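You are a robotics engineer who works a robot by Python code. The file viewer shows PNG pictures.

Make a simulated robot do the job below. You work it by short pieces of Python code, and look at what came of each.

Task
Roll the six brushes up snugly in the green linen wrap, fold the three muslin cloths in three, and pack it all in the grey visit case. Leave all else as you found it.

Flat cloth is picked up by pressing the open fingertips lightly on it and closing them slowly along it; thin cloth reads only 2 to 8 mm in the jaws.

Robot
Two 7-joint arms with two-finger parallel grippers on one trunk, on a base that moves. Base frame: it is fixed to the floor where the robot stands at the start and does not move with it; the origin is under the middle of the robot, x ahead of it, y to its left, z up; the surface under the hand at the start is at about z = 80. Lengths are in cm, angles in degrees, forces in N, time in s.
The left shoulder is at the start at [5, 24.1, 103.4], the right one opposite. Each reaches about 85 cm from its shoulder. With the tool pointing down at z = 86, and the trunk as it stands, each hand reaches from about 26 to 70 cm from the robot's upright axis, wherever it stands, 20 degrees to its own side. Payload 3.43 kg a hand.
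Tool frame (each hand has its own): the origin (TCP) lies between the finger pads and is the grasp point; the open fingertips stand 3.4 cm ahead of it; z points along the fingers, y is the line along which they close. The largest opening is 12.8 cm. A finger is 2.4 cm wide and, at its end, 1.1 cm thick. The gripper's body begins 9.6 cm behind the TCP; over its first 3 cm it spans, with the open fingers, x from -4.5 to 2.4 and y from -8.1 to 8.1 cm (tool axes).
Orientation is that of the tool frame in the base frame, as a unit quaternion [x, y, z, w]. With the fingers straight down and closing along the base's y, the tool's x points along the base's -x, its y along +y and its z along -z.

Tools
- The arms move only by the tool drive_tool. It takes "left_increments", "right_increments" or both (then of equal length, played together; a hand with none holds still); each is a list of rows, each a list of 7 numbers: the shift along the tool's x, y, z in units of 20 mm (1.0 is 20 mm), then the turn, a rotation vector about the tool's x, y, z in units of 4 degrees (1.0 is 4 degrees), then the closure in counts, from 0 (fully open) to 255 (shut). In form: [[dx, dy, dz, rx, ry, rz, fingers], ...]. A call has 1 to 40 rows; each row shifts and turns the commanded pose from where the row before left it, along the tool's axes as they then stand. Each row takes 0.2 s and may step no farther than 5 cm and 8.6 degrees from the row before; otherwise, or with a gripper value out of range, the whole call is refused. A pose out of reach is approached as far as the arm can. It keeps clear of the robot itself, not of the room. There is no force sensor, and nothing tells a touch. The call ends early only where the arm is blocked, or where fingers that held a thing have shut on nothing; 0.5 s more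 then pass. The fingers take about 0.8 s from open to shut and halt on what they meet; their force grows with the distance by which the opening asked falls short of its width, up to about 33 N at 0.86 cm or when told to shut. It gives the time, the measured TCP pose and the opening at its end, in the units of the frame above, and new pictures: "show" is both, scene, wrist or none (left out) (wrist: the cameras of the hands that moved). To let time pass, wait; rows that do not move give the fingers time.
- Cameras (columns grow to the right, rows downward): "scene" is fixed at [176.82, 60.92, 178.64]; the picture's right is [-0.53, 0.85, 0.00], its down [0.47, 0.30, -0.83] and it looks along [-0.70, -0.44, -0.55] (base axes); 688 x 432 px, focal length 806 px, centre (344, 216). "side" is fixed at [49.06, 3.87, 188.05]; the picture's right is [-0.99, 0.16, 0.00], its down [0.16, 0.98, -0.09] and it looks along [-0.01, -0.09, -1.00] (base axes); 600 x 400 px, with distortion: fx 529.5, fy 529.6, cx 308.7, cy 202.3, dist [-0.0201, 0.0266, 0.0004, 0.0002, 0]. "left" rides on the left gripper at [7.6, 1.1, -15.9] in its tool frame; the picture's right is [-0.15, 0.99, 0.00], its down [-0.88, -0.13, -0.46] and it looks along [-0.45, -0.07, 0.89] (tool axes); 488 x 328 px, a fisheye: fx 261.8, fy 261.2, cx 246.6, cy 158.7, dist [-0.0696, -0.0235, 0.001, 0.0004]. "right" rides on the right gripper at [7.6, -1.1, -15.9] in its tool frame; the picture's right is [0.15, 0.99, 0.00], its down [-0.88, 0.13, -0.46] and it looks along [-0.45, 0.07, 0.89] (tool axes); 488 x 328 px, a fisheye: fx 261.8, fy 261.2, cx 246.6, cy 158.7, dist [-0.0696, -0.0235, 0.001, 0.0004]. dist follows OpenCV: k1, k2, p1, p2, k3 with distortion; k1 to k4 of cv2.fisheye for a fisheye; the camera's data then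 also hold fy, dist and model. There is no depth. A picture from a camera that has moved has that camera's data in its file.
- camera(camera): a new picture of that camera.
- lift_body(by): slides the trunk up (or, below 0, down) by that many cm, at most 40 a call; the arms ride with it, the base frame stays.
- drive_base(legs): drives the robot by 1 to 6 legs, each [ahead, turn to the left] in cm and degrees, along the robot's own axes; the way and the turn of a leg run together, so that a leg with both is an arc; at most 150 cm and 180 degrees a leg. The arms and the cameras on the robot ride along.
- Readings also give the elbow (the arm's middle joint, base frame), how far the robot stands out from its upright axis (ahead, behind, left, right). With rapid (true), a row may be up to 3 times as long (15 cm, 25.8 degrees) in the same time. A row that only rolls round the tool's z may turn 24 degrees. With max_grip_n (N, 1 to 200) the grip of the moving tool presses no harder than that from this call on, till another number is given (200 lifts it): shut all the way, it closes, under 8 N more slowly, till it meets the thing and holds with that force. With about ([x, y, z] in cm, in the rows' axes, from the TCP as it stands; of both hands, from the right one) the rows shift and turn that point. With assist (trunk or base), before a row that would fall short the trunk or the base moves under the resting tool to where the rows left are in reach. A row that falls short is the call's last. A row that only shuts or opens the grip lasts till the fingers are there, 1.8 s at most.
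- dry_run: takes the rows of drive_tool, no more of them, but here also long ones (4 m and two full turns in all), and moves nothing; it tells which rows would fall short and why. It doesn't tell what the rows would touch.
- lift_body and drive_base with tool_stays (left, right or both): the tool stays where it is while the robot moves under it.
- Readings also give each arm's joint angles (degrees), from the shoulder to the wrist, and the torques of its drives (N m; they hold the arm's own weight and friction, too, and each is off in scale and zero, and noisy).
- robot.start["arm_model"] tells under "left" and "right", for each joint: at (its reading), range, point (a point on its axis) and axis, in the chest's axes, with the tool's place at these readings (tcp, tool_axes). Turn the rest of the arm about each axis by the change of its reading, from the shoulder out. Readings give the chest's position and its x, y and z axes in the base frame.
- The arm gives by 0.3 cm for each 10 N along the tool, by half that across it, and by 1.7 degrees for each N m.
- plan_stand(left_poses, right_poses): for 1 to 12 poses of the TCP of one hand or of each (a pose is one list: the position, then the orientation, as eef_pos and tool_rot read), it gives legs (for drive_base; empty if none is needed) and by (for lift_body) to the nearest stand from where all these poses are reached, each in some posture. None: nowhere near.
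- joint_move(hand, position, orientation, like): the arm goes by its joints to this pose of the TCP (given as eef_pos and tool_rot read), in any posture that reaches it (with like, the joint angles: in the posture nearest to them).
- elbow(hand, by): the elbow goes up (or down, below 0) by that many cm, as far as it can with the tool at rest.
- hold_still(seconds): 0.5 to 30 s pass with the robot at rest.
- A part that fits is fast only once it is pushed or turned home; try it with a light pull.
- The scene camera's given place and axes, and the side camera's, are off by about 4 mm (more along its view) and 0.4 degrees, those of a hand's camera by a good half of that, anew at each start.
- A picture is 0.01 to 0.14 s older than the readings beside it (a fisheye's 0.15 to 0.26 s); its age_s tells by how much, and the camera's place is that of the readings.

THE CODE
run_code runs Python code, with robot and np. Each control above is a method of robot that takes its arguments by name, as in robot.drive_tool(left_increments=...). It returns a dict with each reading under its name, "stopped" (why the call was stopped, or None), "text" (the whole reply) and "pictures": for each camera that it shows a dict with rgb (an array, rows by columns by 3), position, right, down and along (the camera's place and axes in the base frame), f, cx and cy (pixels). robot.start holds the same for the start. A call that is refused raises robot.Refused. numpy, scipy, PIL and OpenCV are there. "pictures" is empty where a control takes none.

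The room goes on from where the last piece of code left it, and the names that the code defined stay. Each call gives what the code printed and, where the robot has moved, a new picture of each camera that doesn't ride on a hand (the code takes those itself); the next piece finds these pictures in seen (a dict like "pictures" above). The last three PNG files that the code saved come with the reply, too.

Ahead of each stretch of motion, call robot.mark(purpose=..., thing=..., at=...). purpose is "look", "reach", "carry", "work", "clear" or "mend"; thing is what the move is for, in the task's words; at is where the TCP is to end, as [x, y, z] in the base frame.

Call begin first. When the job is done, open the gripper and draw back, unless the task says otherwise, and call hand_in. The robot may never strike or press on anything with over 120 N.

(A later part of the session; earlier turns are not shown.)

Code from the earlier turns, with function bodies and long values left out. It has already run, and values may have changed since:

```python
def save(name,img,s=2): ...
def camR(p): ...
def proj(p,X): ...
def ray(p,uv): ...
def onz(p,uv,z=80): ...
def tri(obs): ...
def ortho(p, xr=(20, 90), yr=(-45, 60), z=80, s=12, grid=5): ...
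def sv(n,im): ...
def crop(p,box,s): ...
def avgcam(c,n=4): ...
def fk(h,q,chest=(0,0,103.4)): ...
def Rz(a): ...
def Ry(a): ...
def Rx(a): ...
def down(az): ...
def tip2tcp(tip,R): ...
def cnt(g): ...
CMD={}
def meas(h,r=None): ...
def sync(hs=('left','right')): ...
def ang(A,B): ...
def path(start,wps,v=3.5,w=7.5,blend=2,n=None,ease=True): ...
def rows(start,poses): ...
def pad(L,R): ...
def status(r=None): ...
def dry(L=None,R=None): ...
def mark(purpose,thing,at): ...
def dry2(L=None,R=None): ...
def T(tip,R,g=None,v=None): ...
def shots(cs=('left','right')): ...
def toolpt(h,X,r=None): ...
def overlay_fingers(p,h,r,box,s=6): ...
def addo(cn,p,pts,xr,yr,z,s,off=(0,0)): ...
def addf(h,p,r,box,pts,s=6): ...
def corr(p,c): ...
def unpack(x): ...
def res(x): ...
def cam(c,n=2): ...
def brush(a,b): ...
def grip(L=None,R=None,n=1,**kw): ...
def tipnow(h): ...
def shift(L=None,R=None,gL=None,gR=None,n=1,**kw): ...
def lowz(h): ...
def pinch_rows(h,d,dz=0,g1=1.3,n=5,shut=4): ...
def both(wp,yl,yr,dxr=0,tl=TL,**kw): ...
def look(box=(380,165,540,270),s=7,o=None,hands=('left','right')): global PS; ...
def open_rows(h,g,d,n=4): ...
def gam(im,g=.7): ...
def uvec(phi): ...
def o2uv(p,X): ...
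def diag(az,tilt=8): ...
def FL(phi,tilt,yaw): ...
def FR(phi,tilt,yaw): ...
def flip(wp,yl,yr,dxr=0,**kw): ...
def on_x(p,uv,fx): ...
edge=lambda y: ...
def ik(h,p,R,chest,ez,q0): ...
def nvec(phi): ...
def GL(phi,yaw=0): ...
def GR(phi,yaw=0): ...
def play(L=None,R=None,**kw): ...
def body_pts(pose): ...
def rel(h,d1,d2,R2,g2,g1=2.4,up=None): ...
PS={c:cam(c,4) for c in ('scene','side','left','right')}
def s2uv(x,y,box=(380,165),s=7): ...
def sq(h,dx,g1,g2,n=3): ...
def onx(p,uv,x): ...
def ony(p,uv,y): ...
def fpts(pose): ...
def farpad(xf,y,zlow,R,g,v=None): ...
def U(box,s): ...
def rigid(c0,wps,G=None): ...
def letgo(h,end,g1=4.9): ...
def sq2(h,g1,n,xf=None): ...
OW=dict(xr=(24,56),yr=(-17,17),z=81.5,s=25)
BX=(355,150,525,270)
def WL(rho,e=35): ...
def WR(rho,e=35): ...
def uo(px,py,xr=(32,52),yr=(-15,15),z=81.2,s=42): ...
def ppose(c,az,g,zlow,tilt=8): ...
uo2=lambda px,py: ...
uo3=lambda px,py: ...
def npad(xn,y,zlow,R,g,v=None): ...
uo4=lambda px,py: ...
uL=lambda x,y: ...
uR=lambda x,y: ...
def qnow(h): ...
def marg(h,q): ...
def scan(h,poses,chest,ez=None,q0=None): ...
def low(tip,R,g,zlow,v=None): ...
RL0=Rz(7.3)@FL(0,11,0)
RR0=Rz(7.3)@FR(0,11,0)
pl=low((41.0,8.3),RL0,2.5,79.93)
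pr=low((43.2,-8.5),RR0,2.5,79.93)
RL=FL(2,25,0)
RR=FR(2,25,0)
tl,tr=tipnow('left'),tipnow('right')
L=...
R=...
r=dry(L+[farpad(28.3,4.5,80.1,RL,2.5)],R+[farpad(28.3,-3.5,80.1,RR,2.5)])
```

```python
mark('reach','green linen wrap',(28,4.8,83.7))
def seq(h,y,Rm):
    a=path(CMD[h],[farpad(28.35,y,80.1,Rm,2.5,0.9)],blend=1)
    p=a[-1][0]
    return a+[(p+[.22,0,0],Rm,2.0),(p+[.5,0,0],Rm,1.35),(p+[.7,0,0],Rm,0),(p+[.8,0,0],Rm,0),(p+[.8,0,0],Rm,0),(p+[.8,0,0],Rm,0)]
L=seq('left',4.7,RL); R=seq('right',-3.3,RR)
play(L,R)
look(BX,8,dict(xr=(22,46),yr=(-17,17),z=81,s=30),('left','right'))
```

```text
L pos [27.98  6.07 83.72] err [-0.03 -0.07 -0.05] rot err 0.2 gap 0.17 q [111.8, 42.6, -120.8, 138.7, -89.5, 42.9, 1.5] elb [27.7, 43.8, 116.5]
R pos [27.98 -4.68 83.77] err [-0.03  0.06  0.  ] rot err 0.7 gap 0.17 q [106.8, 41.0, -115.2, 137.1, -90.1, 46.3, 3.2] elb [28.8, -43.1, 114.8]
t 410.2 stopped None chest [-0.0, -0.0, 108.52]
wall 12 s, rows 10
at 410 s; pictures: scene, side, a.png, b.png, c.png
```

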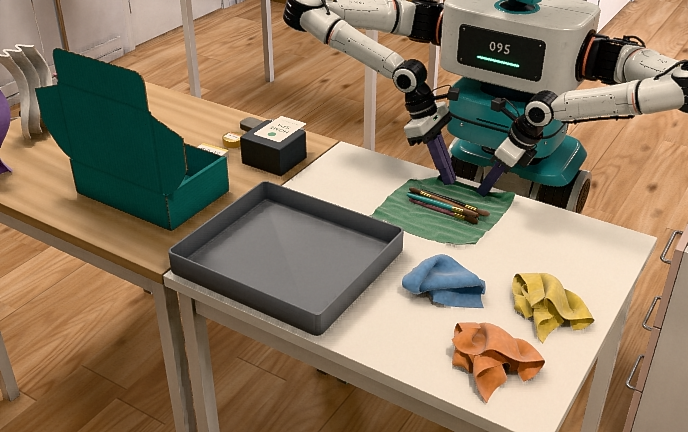

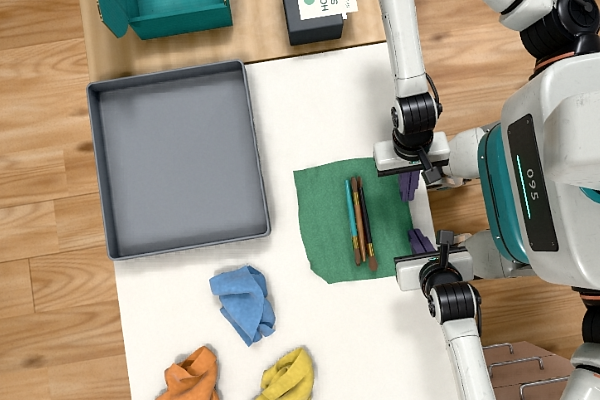

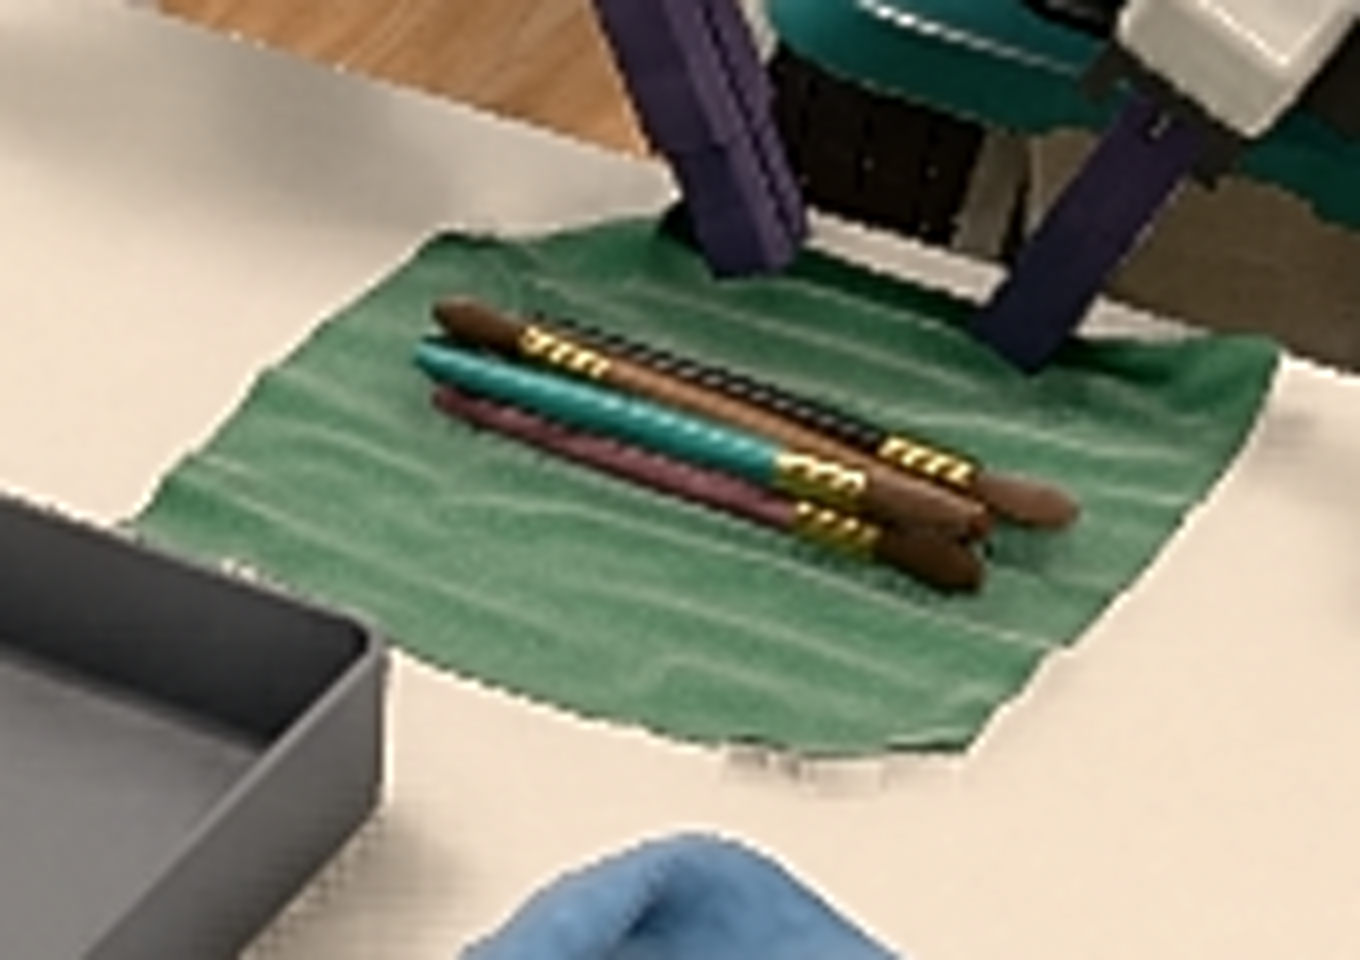

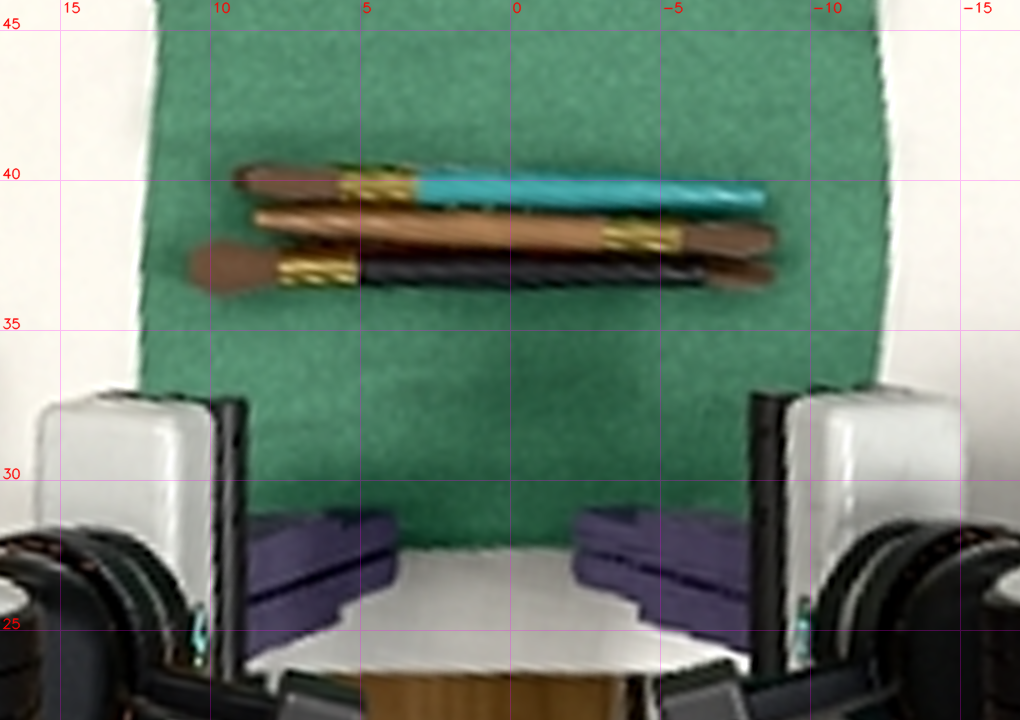

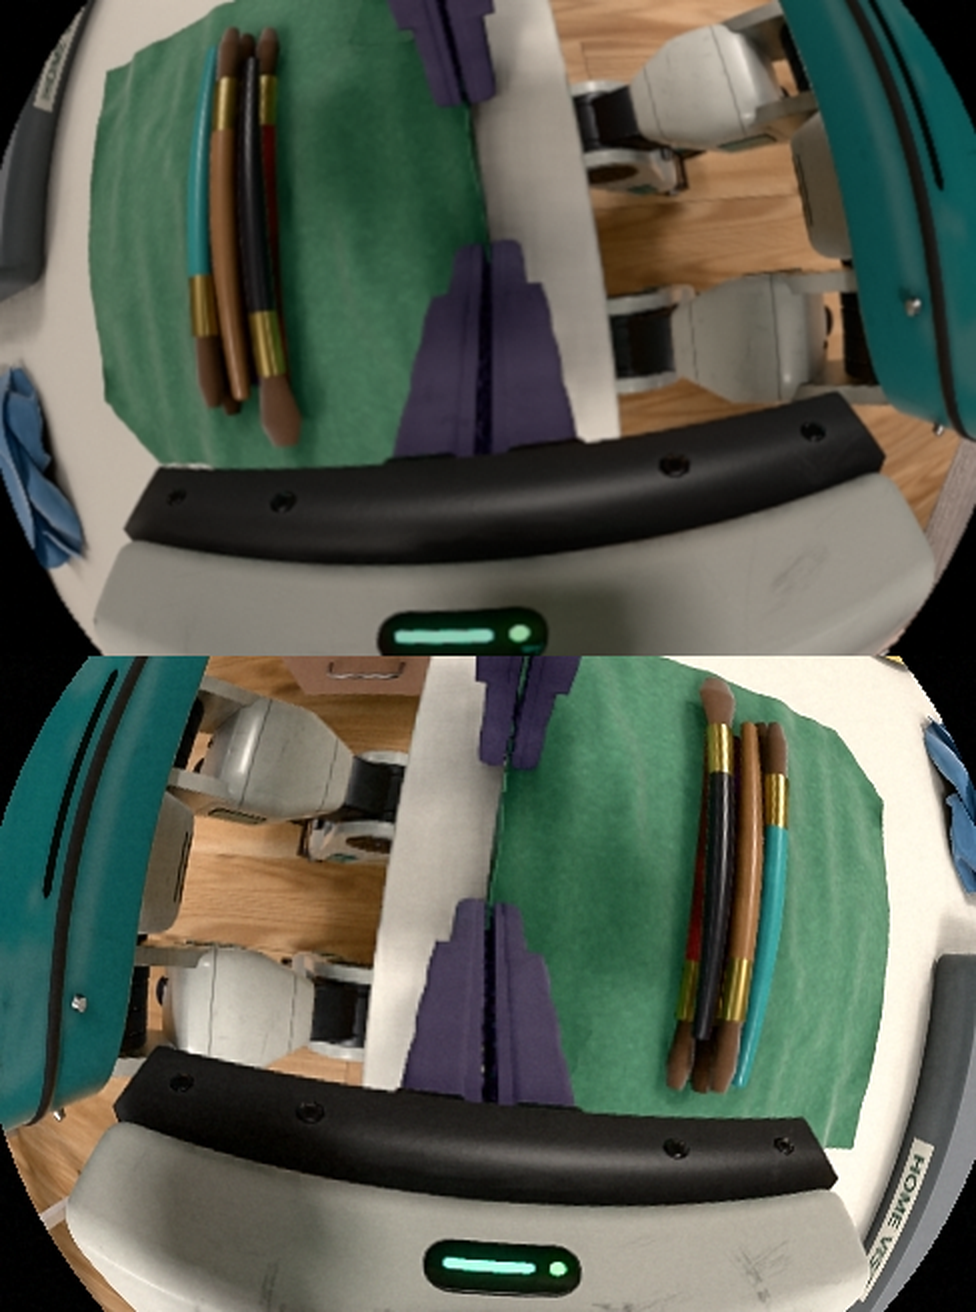

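```python
def Hp(x,z,phi,g=0): return (x+.5*np.sin(np.radians(phi)),z+.5*np.cos(np.radians(phi)),phi,25,0,g)
wp=[Hp(28.6,82.5,2),Hp(30.5,85.3,2),Hp(33.5,87.2,7),Hp(36.8,87.7,16),Hp(39.8,86.6,27),Hp(41.25,84.4,35)]
L,R=flip(wp,4.7,-3.3,dxr=-0.1,v=1.6,w=4,blend=1.5)
for X in (L,R): print(np.round(body_pts(X[-1])[np.argsort(body_pts(X[-1])[:,2])[:2]],1))
r=dry(L,R)
OW3=dict(xr=(28,54),yr=(-17,17),z=82.5,s=30)
if 'every row' in r['text']:
    mark('work','green linen wrap',L[-1][0]); play(L,R)
    look(BX,8,OW3,('left','right'))
```

```text
[[53.8 14.3 88.3]
 [55.4 15.5 90.5]]
[[ 53.7 -12.9  88.3]
 [ 55.3 -14.1  90.5]]
15 rows; every row is in reach
L pos [43.27  6.1  87.23] err [-0.03 -0.04 -0.1 ] rot err 0.3 gap 0.17 q [95.0, 25.8, -105.7, 73.3, -39.6, 84.7, -42.3] elb [33.7, 35.9, 110.5]
R pos [43.17 -4.6  87.22] err [-0.03  0.14 -0.11] rot err 0.6 gap 0.17 q [92.3, 24.1, -101.4, 72.0, -42.2, 85.9, -40.1] elb [34.1, -35.0, 109.3]
t 413.7 stopped None chest [-0.0, 0.01, 108.52]
wall 45 s, rows 15
at 414 s; pictures: scene, side, a.png, b.png, c.png
```

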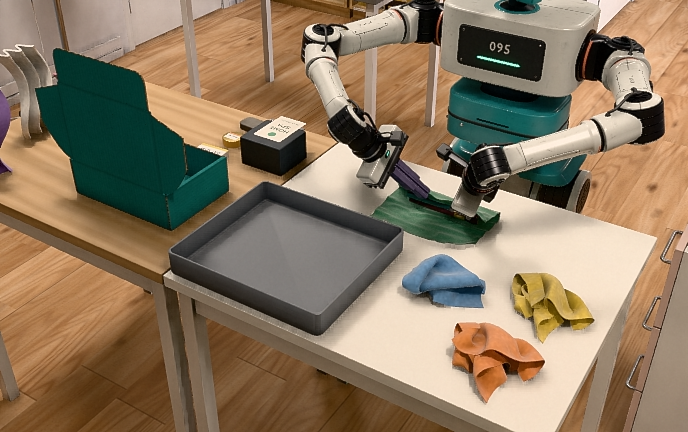

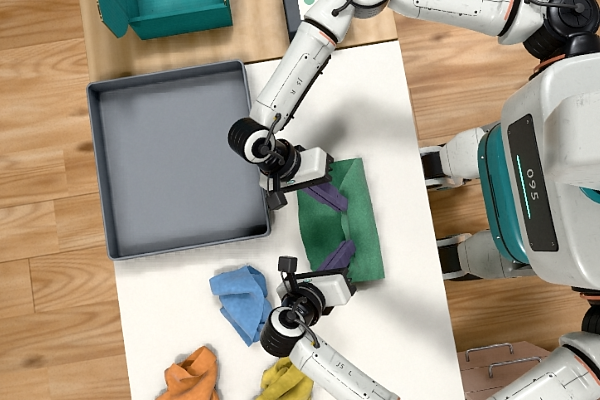

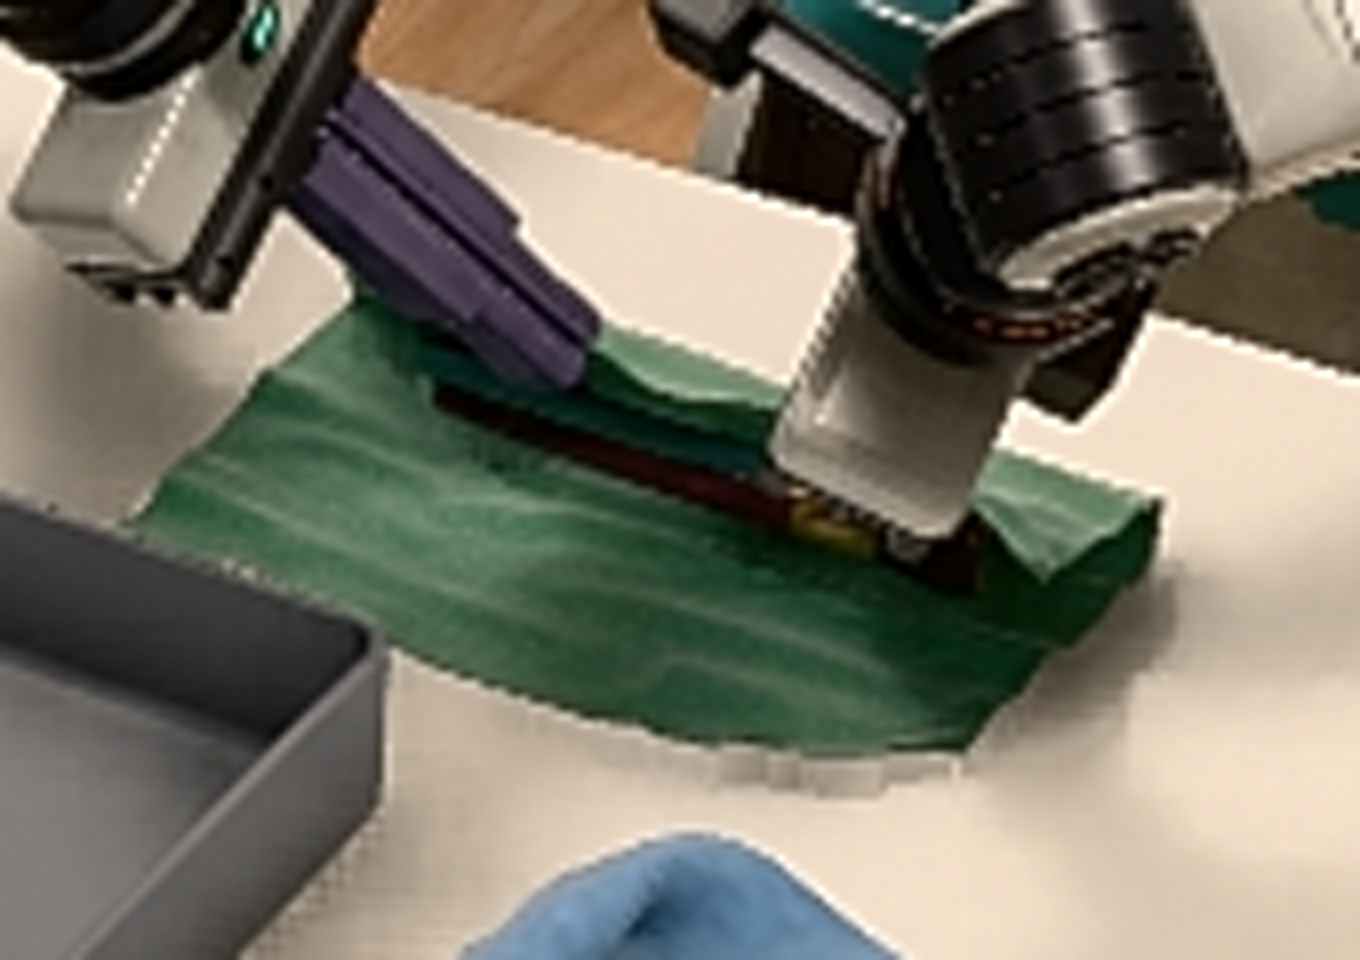

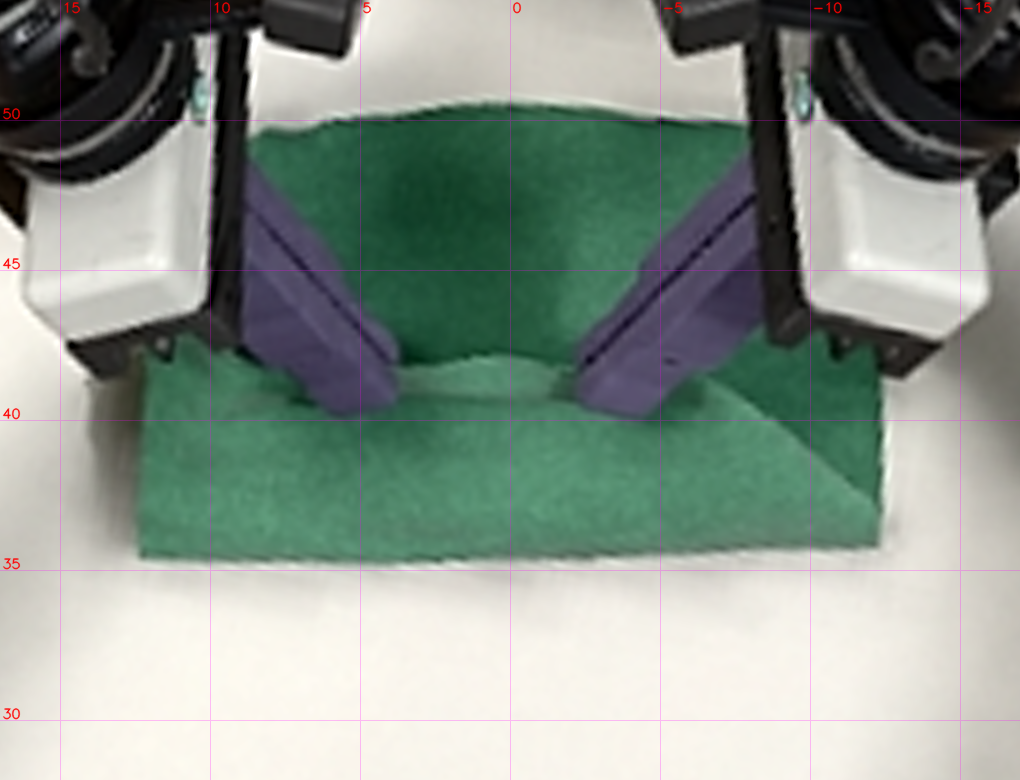

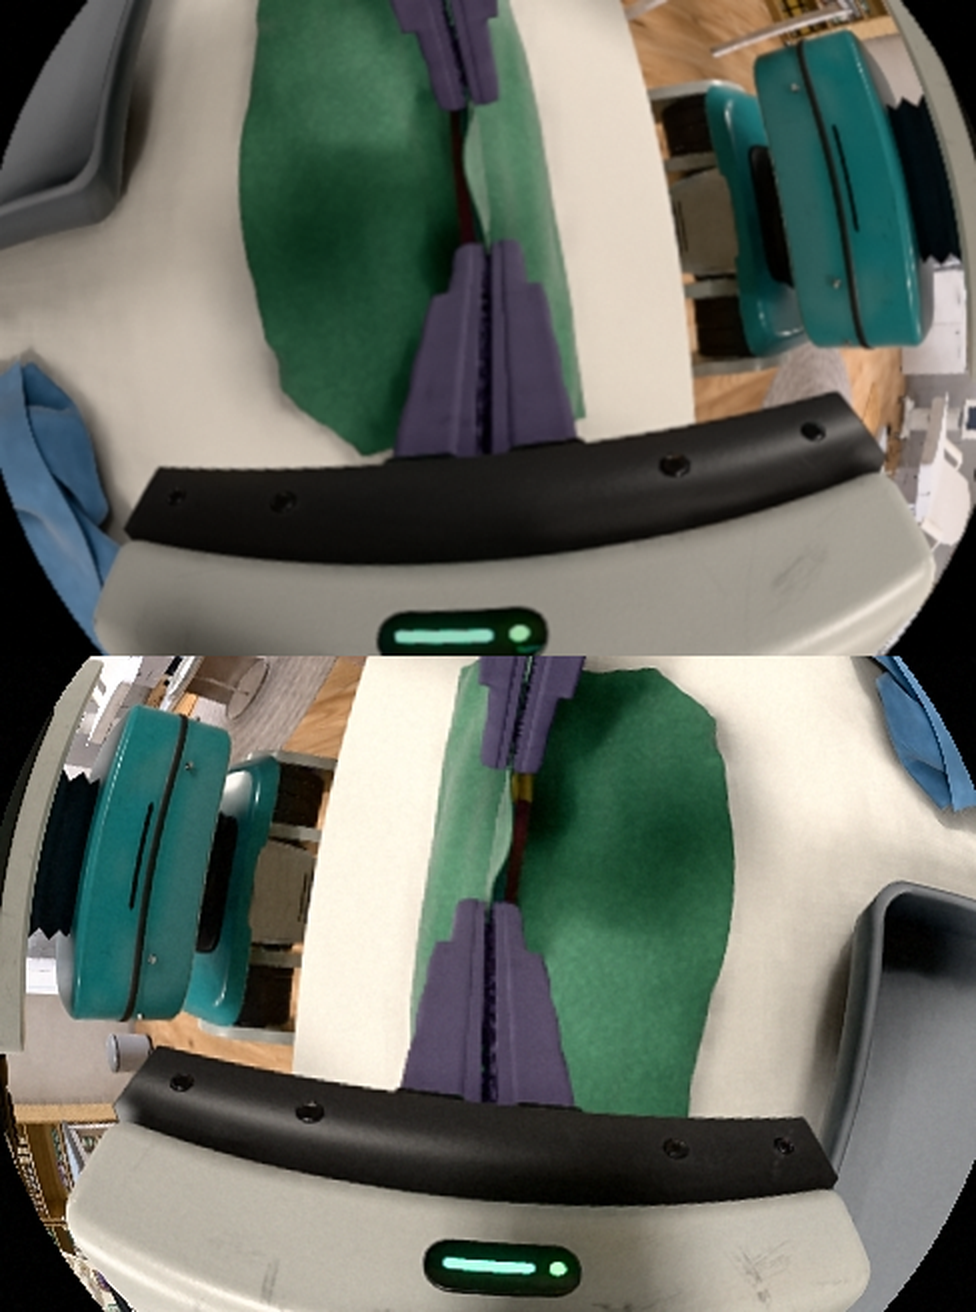

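```python
wp=[Hp(41.55,83.6,36),Hp(41.7,82.55,37)]
L,R=flip(wp,4.7,-3.3,dxr=-0.25,v=0.7,w=4,blend=1)
for X in (L,R): print(np.round(body_pts(X[-1])[np.argsort(body_pts(X[-1])[:,2])[:2]],1))
mark('work','green linen wrap',L[-1][0]); play(L,R)
look(BX,8,OW3,('left','right'))
```

```text
[[54.4 14.3 86. ]
 [56.1 15.5 88.1]]
[[ 54.2 -12.9  86. ]
 [ 55.8 -14.1  88.1]]
L pos [43.89  6.08 85.33] err [ 0.03 -0.06 -0.08] rot err 0.2 gap 0.17 q [92.2, 23.7, -105.9, 68.5, -39.6, 86.1, -44.5] elb [34.2, 34.8, 109.1]
R pos [43.5  -4.68 85.23] err [-0.11  0.06 -0.18] rot err 0.5 gap 0.17 q [89.7, 22.4, -101.9, 68.2, -42.4, 87.0, -41.9] elb [34.4, -34.1, 108.0]
t 414.9 stopped None chest [-0.01, -0.01, 108.52]
wall 19 s, rows 4
at 415 s; pictures: scene, side, a.png, b.png, c.png
```

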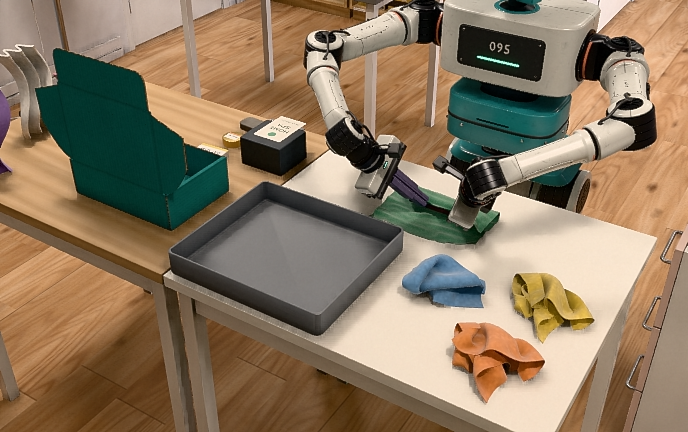

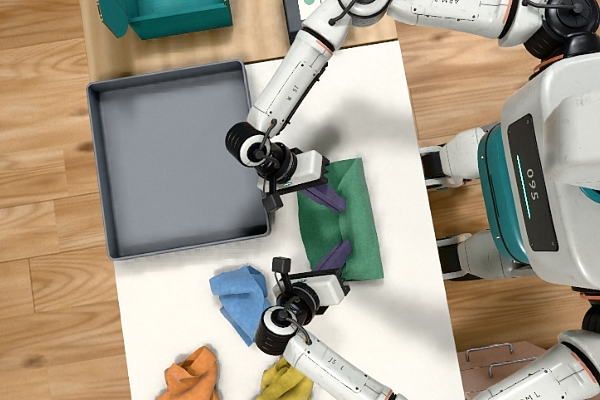

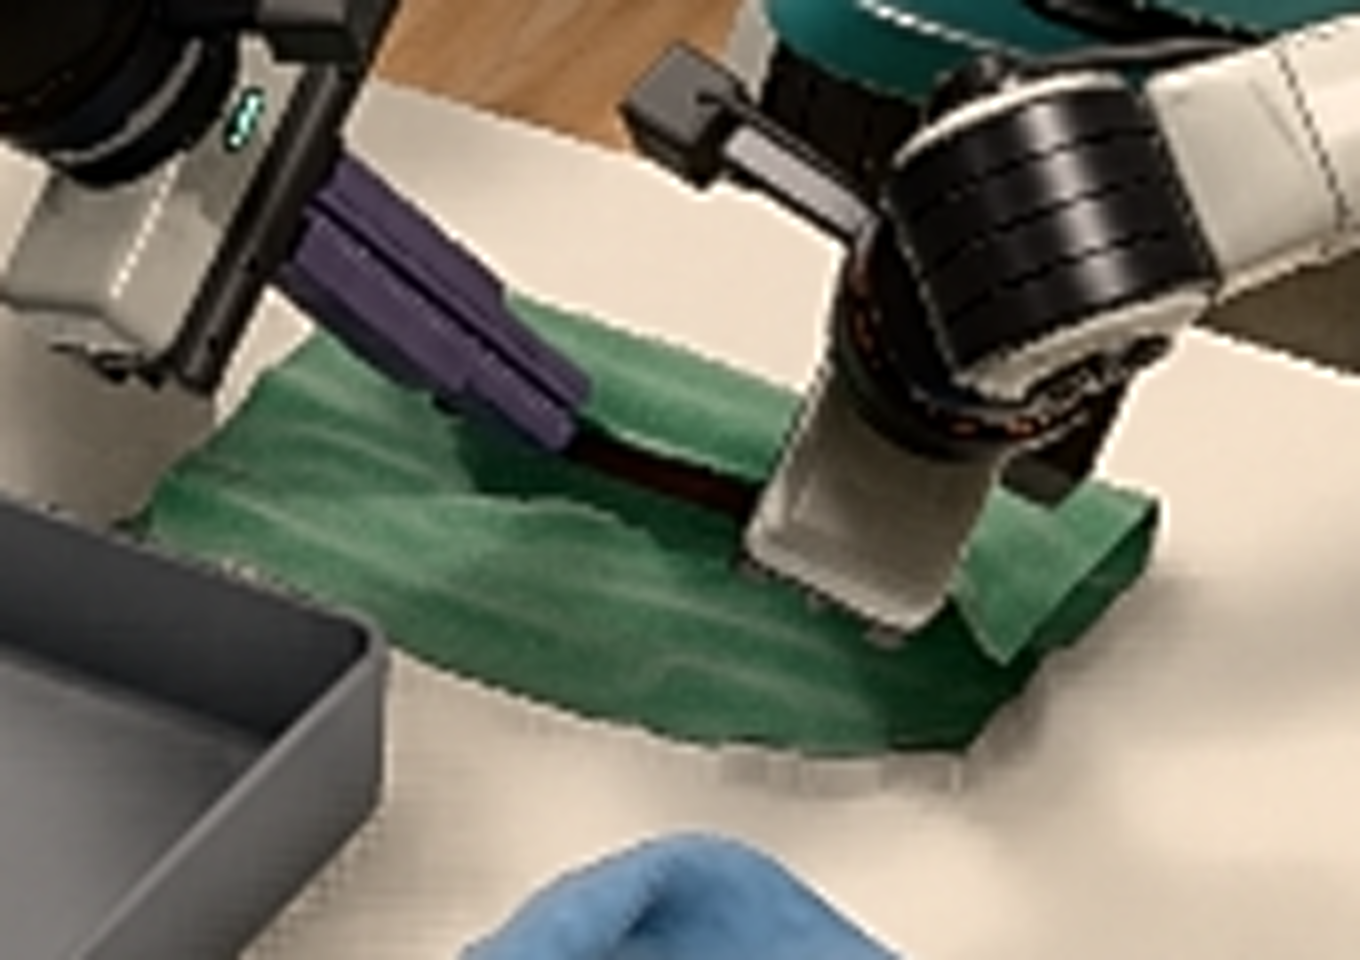

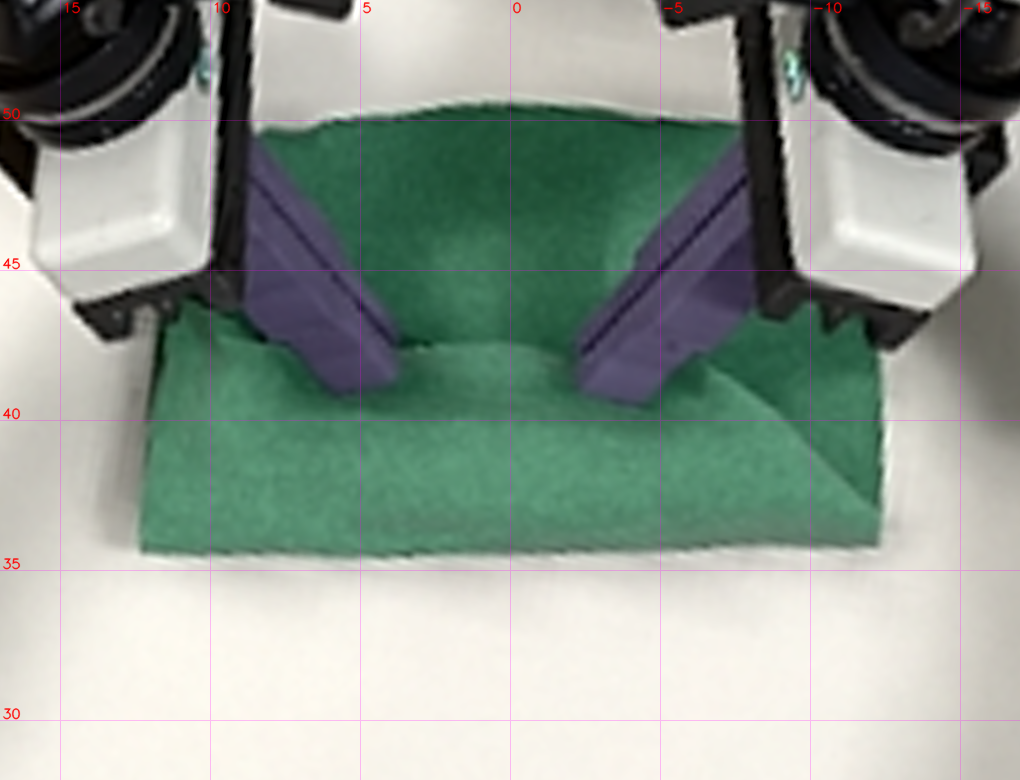

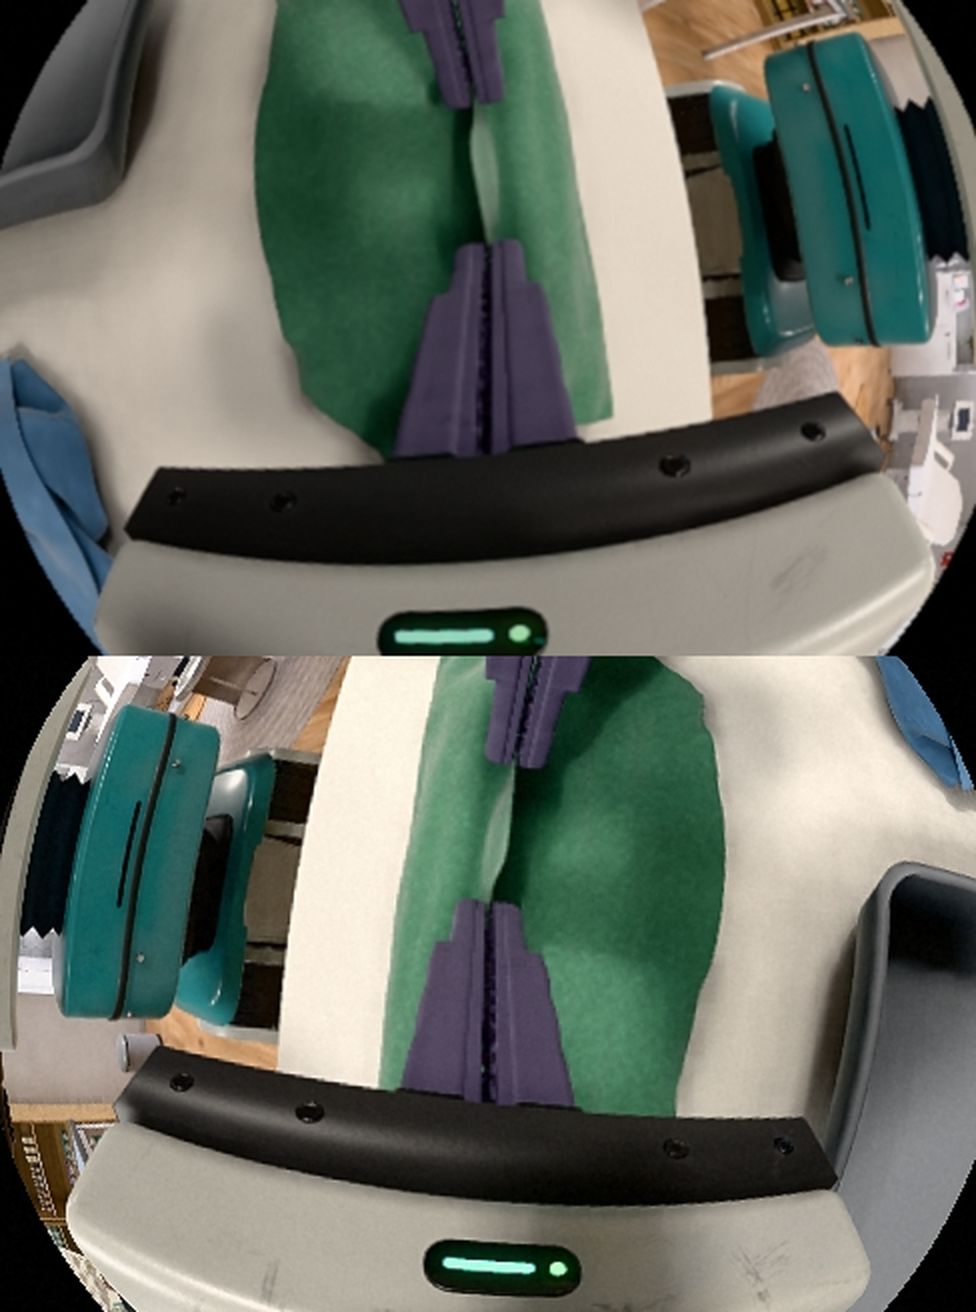

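```python
p,Rm,g0=CMD['right']; t=tipnow('right'); print(t)
u=np.array([np.cos(np.radians(37)),0,-np.sin(np.radians(37))]); b=np.array([np.sin(np.radians(37)),0,np.cos(np.radians(37))])
a=[(p+.3*u+.15*b,Rm,1.5),(p+.4*u+.4*b,Rm,1.5)]
R=a+path(a[-1],[T(t+.4*u+1.8*b,Rm,1.6,1.0),T((42.4,-3.3,86.3),FR(20,25,0),3.2,1.5)],blend=1.2,w=5)
mark('reach','green linen wrap',R[-1][0]); play(None,R)
look(BX,8,OW3,('left','right'))
```

```text
[41.75090751 -3.3        82.94931776]
L pos [43.89  6.07 85.34] err [ 0.03 -0.07 -0.07] rot err 0.4 gap 0.17 q [92.2, 23.7, -105.9, 68.6, -39.6, 86.1, -44.5] elb [34.2, 34.8, 109.1]
R pos [43.45 -4.73 89.04] err [-0.    0.01 -0.16] rot err 0.4 gap 3.3 q [98.1, 30.6, -100.6, 87.3, -51.6, 75.0, -35.8] elb [32.5, -38.2, 112.0]
t 417.2 stopped None chest [-0.0, -0.01, 108.52]
wall 24 s, rows 8
at 417 s; pictures: scene, side, a.png, b.png, c.png
```

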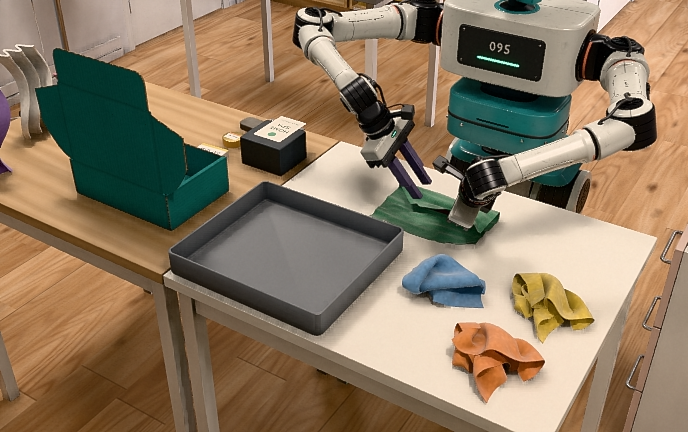

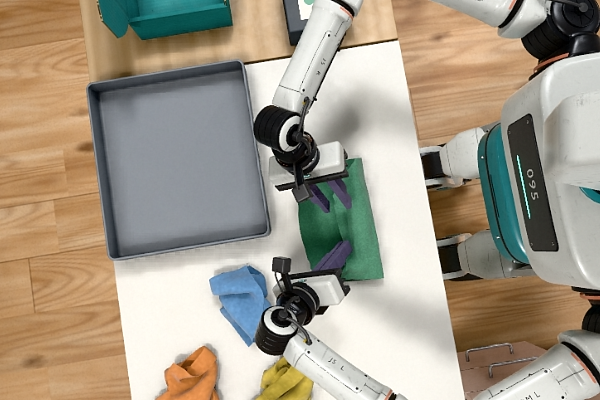

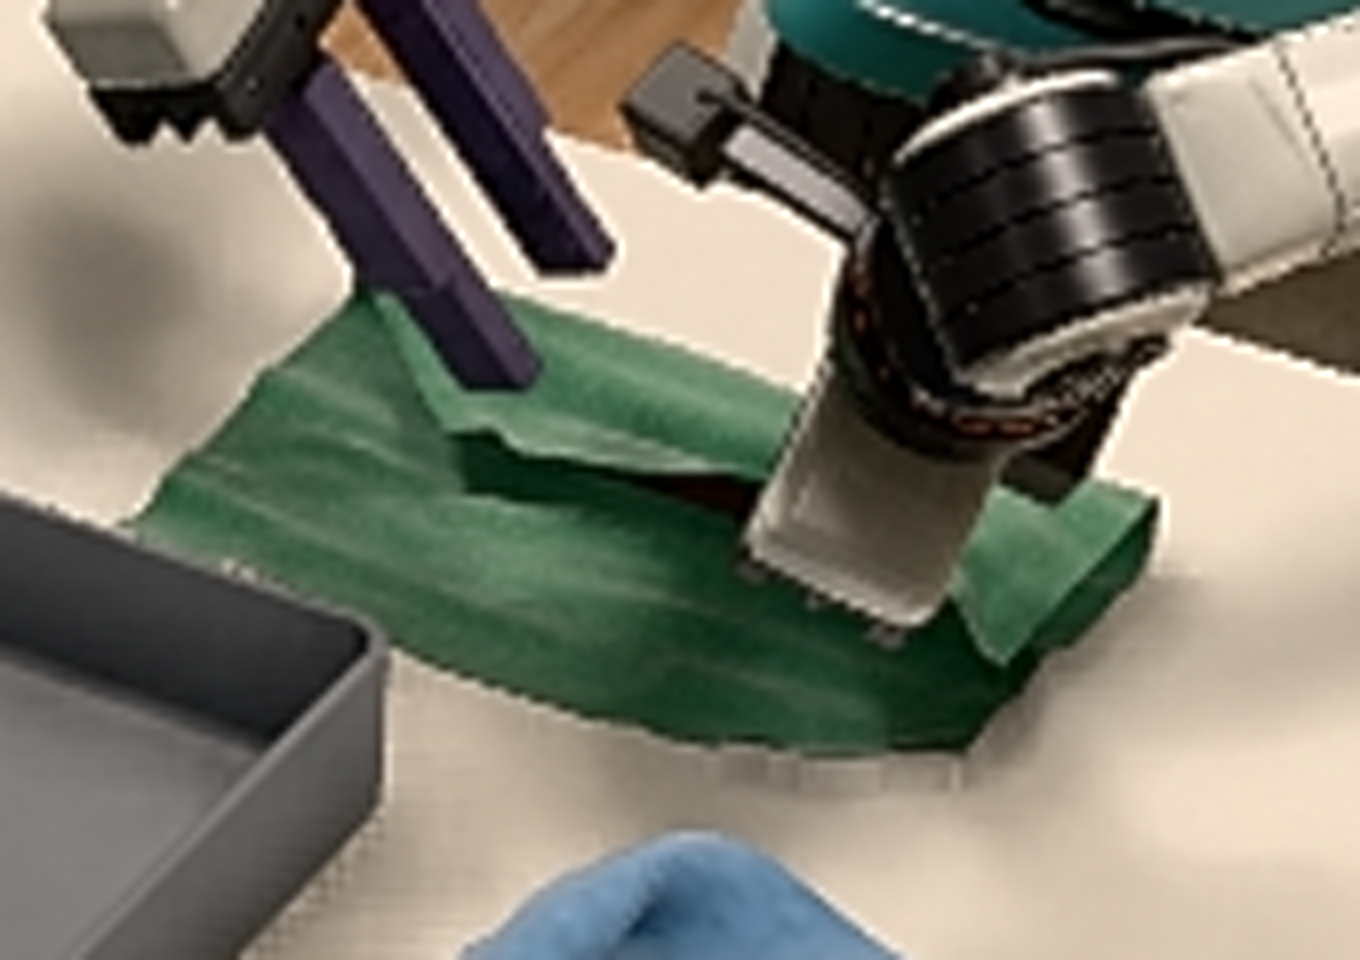

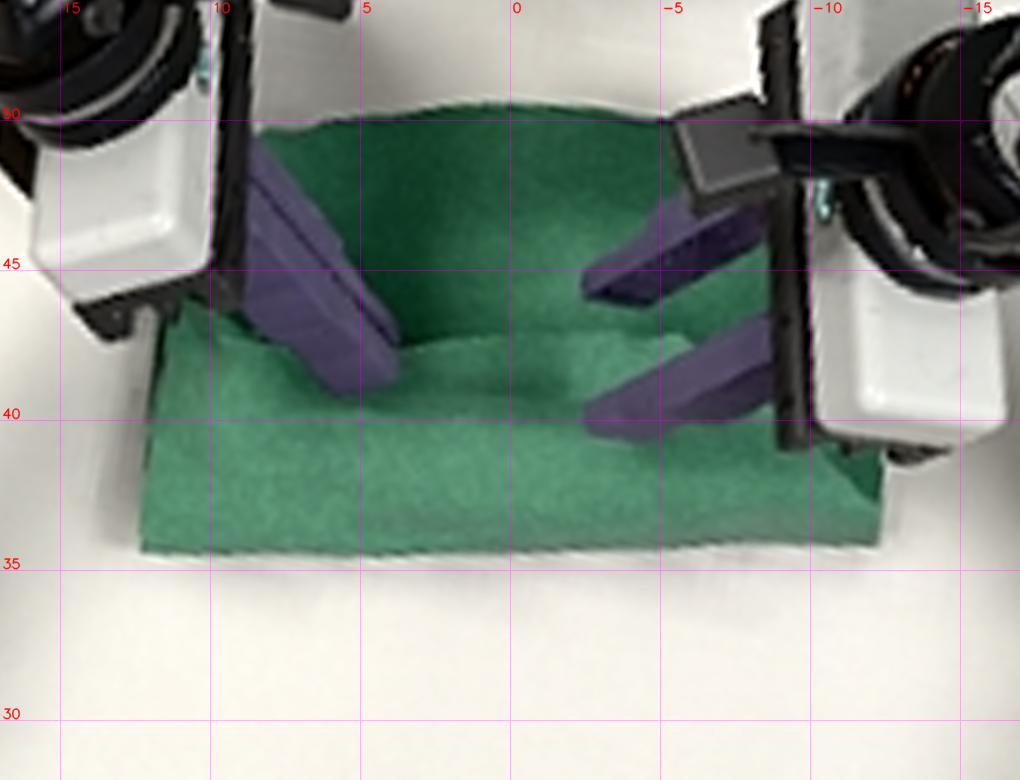

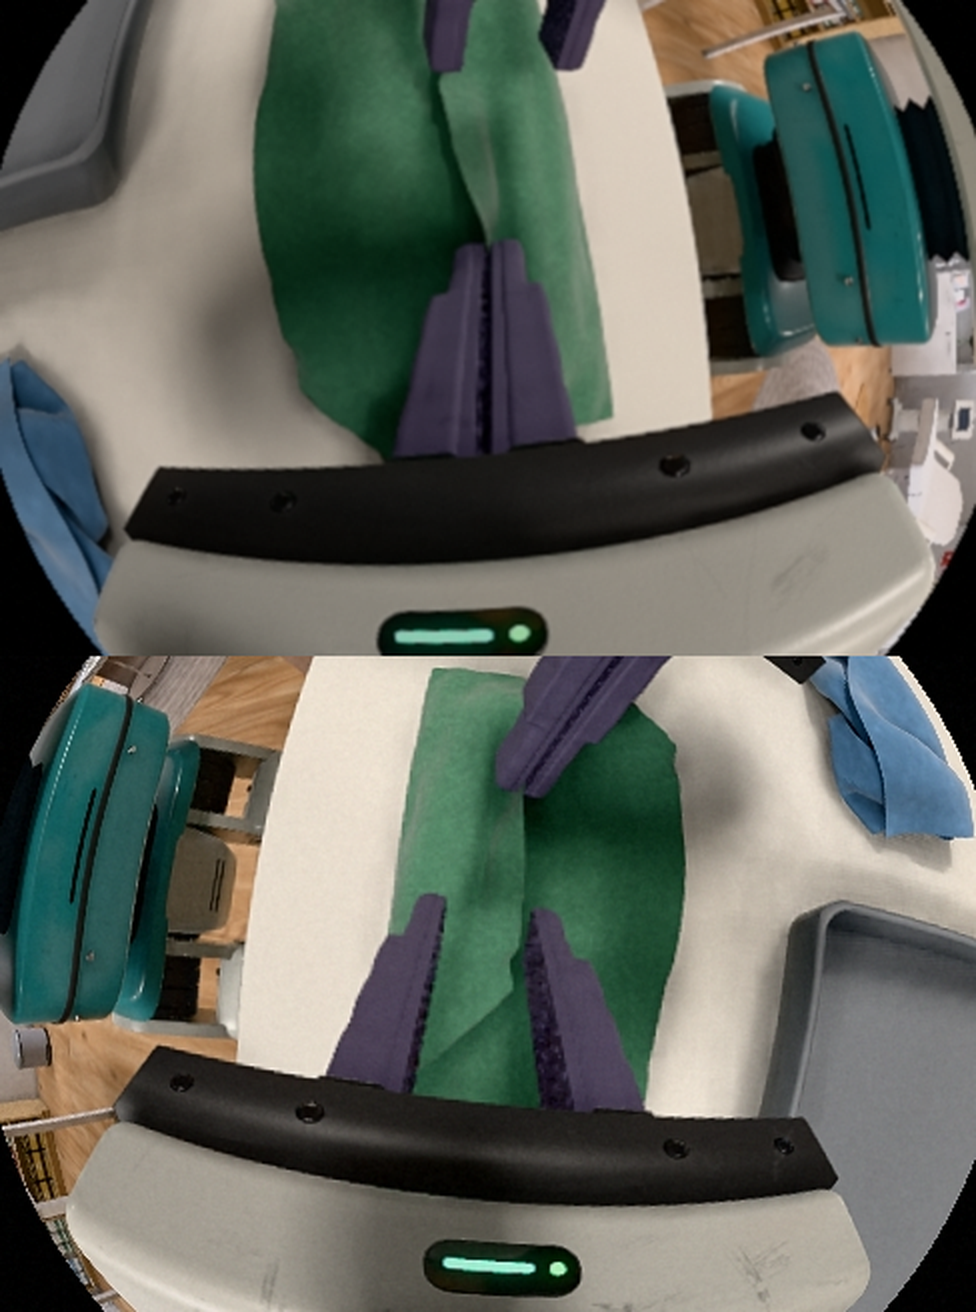

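```python
RR=Rz(-1)@FR(0,25,0)
R=path(CMD['right'],[farpad(41.6,-3.3,85.2,FR(5,25,0),5.0),farpad(40.95,-3.3,84.0,RR,5.45,1.2),farpad(40.9,-3.3,81.4,RR,5.3,0.7)],blend=1.2,w=5)
r=dry(None,R)
if 'every row' in r['text']:
    mark('reach','green linen wrap',R[-1][0]); play(None,R)
    look(BX,8,OW3,('left','right'))
```

```text
10 rows; every row is in reach
L pos [43.89  6.08 85.35] err [ 0.03 -0.06 -0.06] rot err 0.4 gap 0.17 q [92.2, 23.7, -105.9, 68.6, -39.6, 86.1, -44.5] elb [34.2, 34.8, 109.1]
R pos [38.18 -4.71 84.87] err [-0.04  0.03 -0.12] rot err 0.7 gap 5.29 q [101.9, 39.9, -107.9, 118.4, -79.5, 52.9, -15.4] elb [29.6, -42.6, 113.1]
t 419.5 stopped None chest [-0.0, -0.0, 108.52]
wall 27 s, rows 10
at 420 s; pictures: scene, side, a.png, b.png, c.png
```

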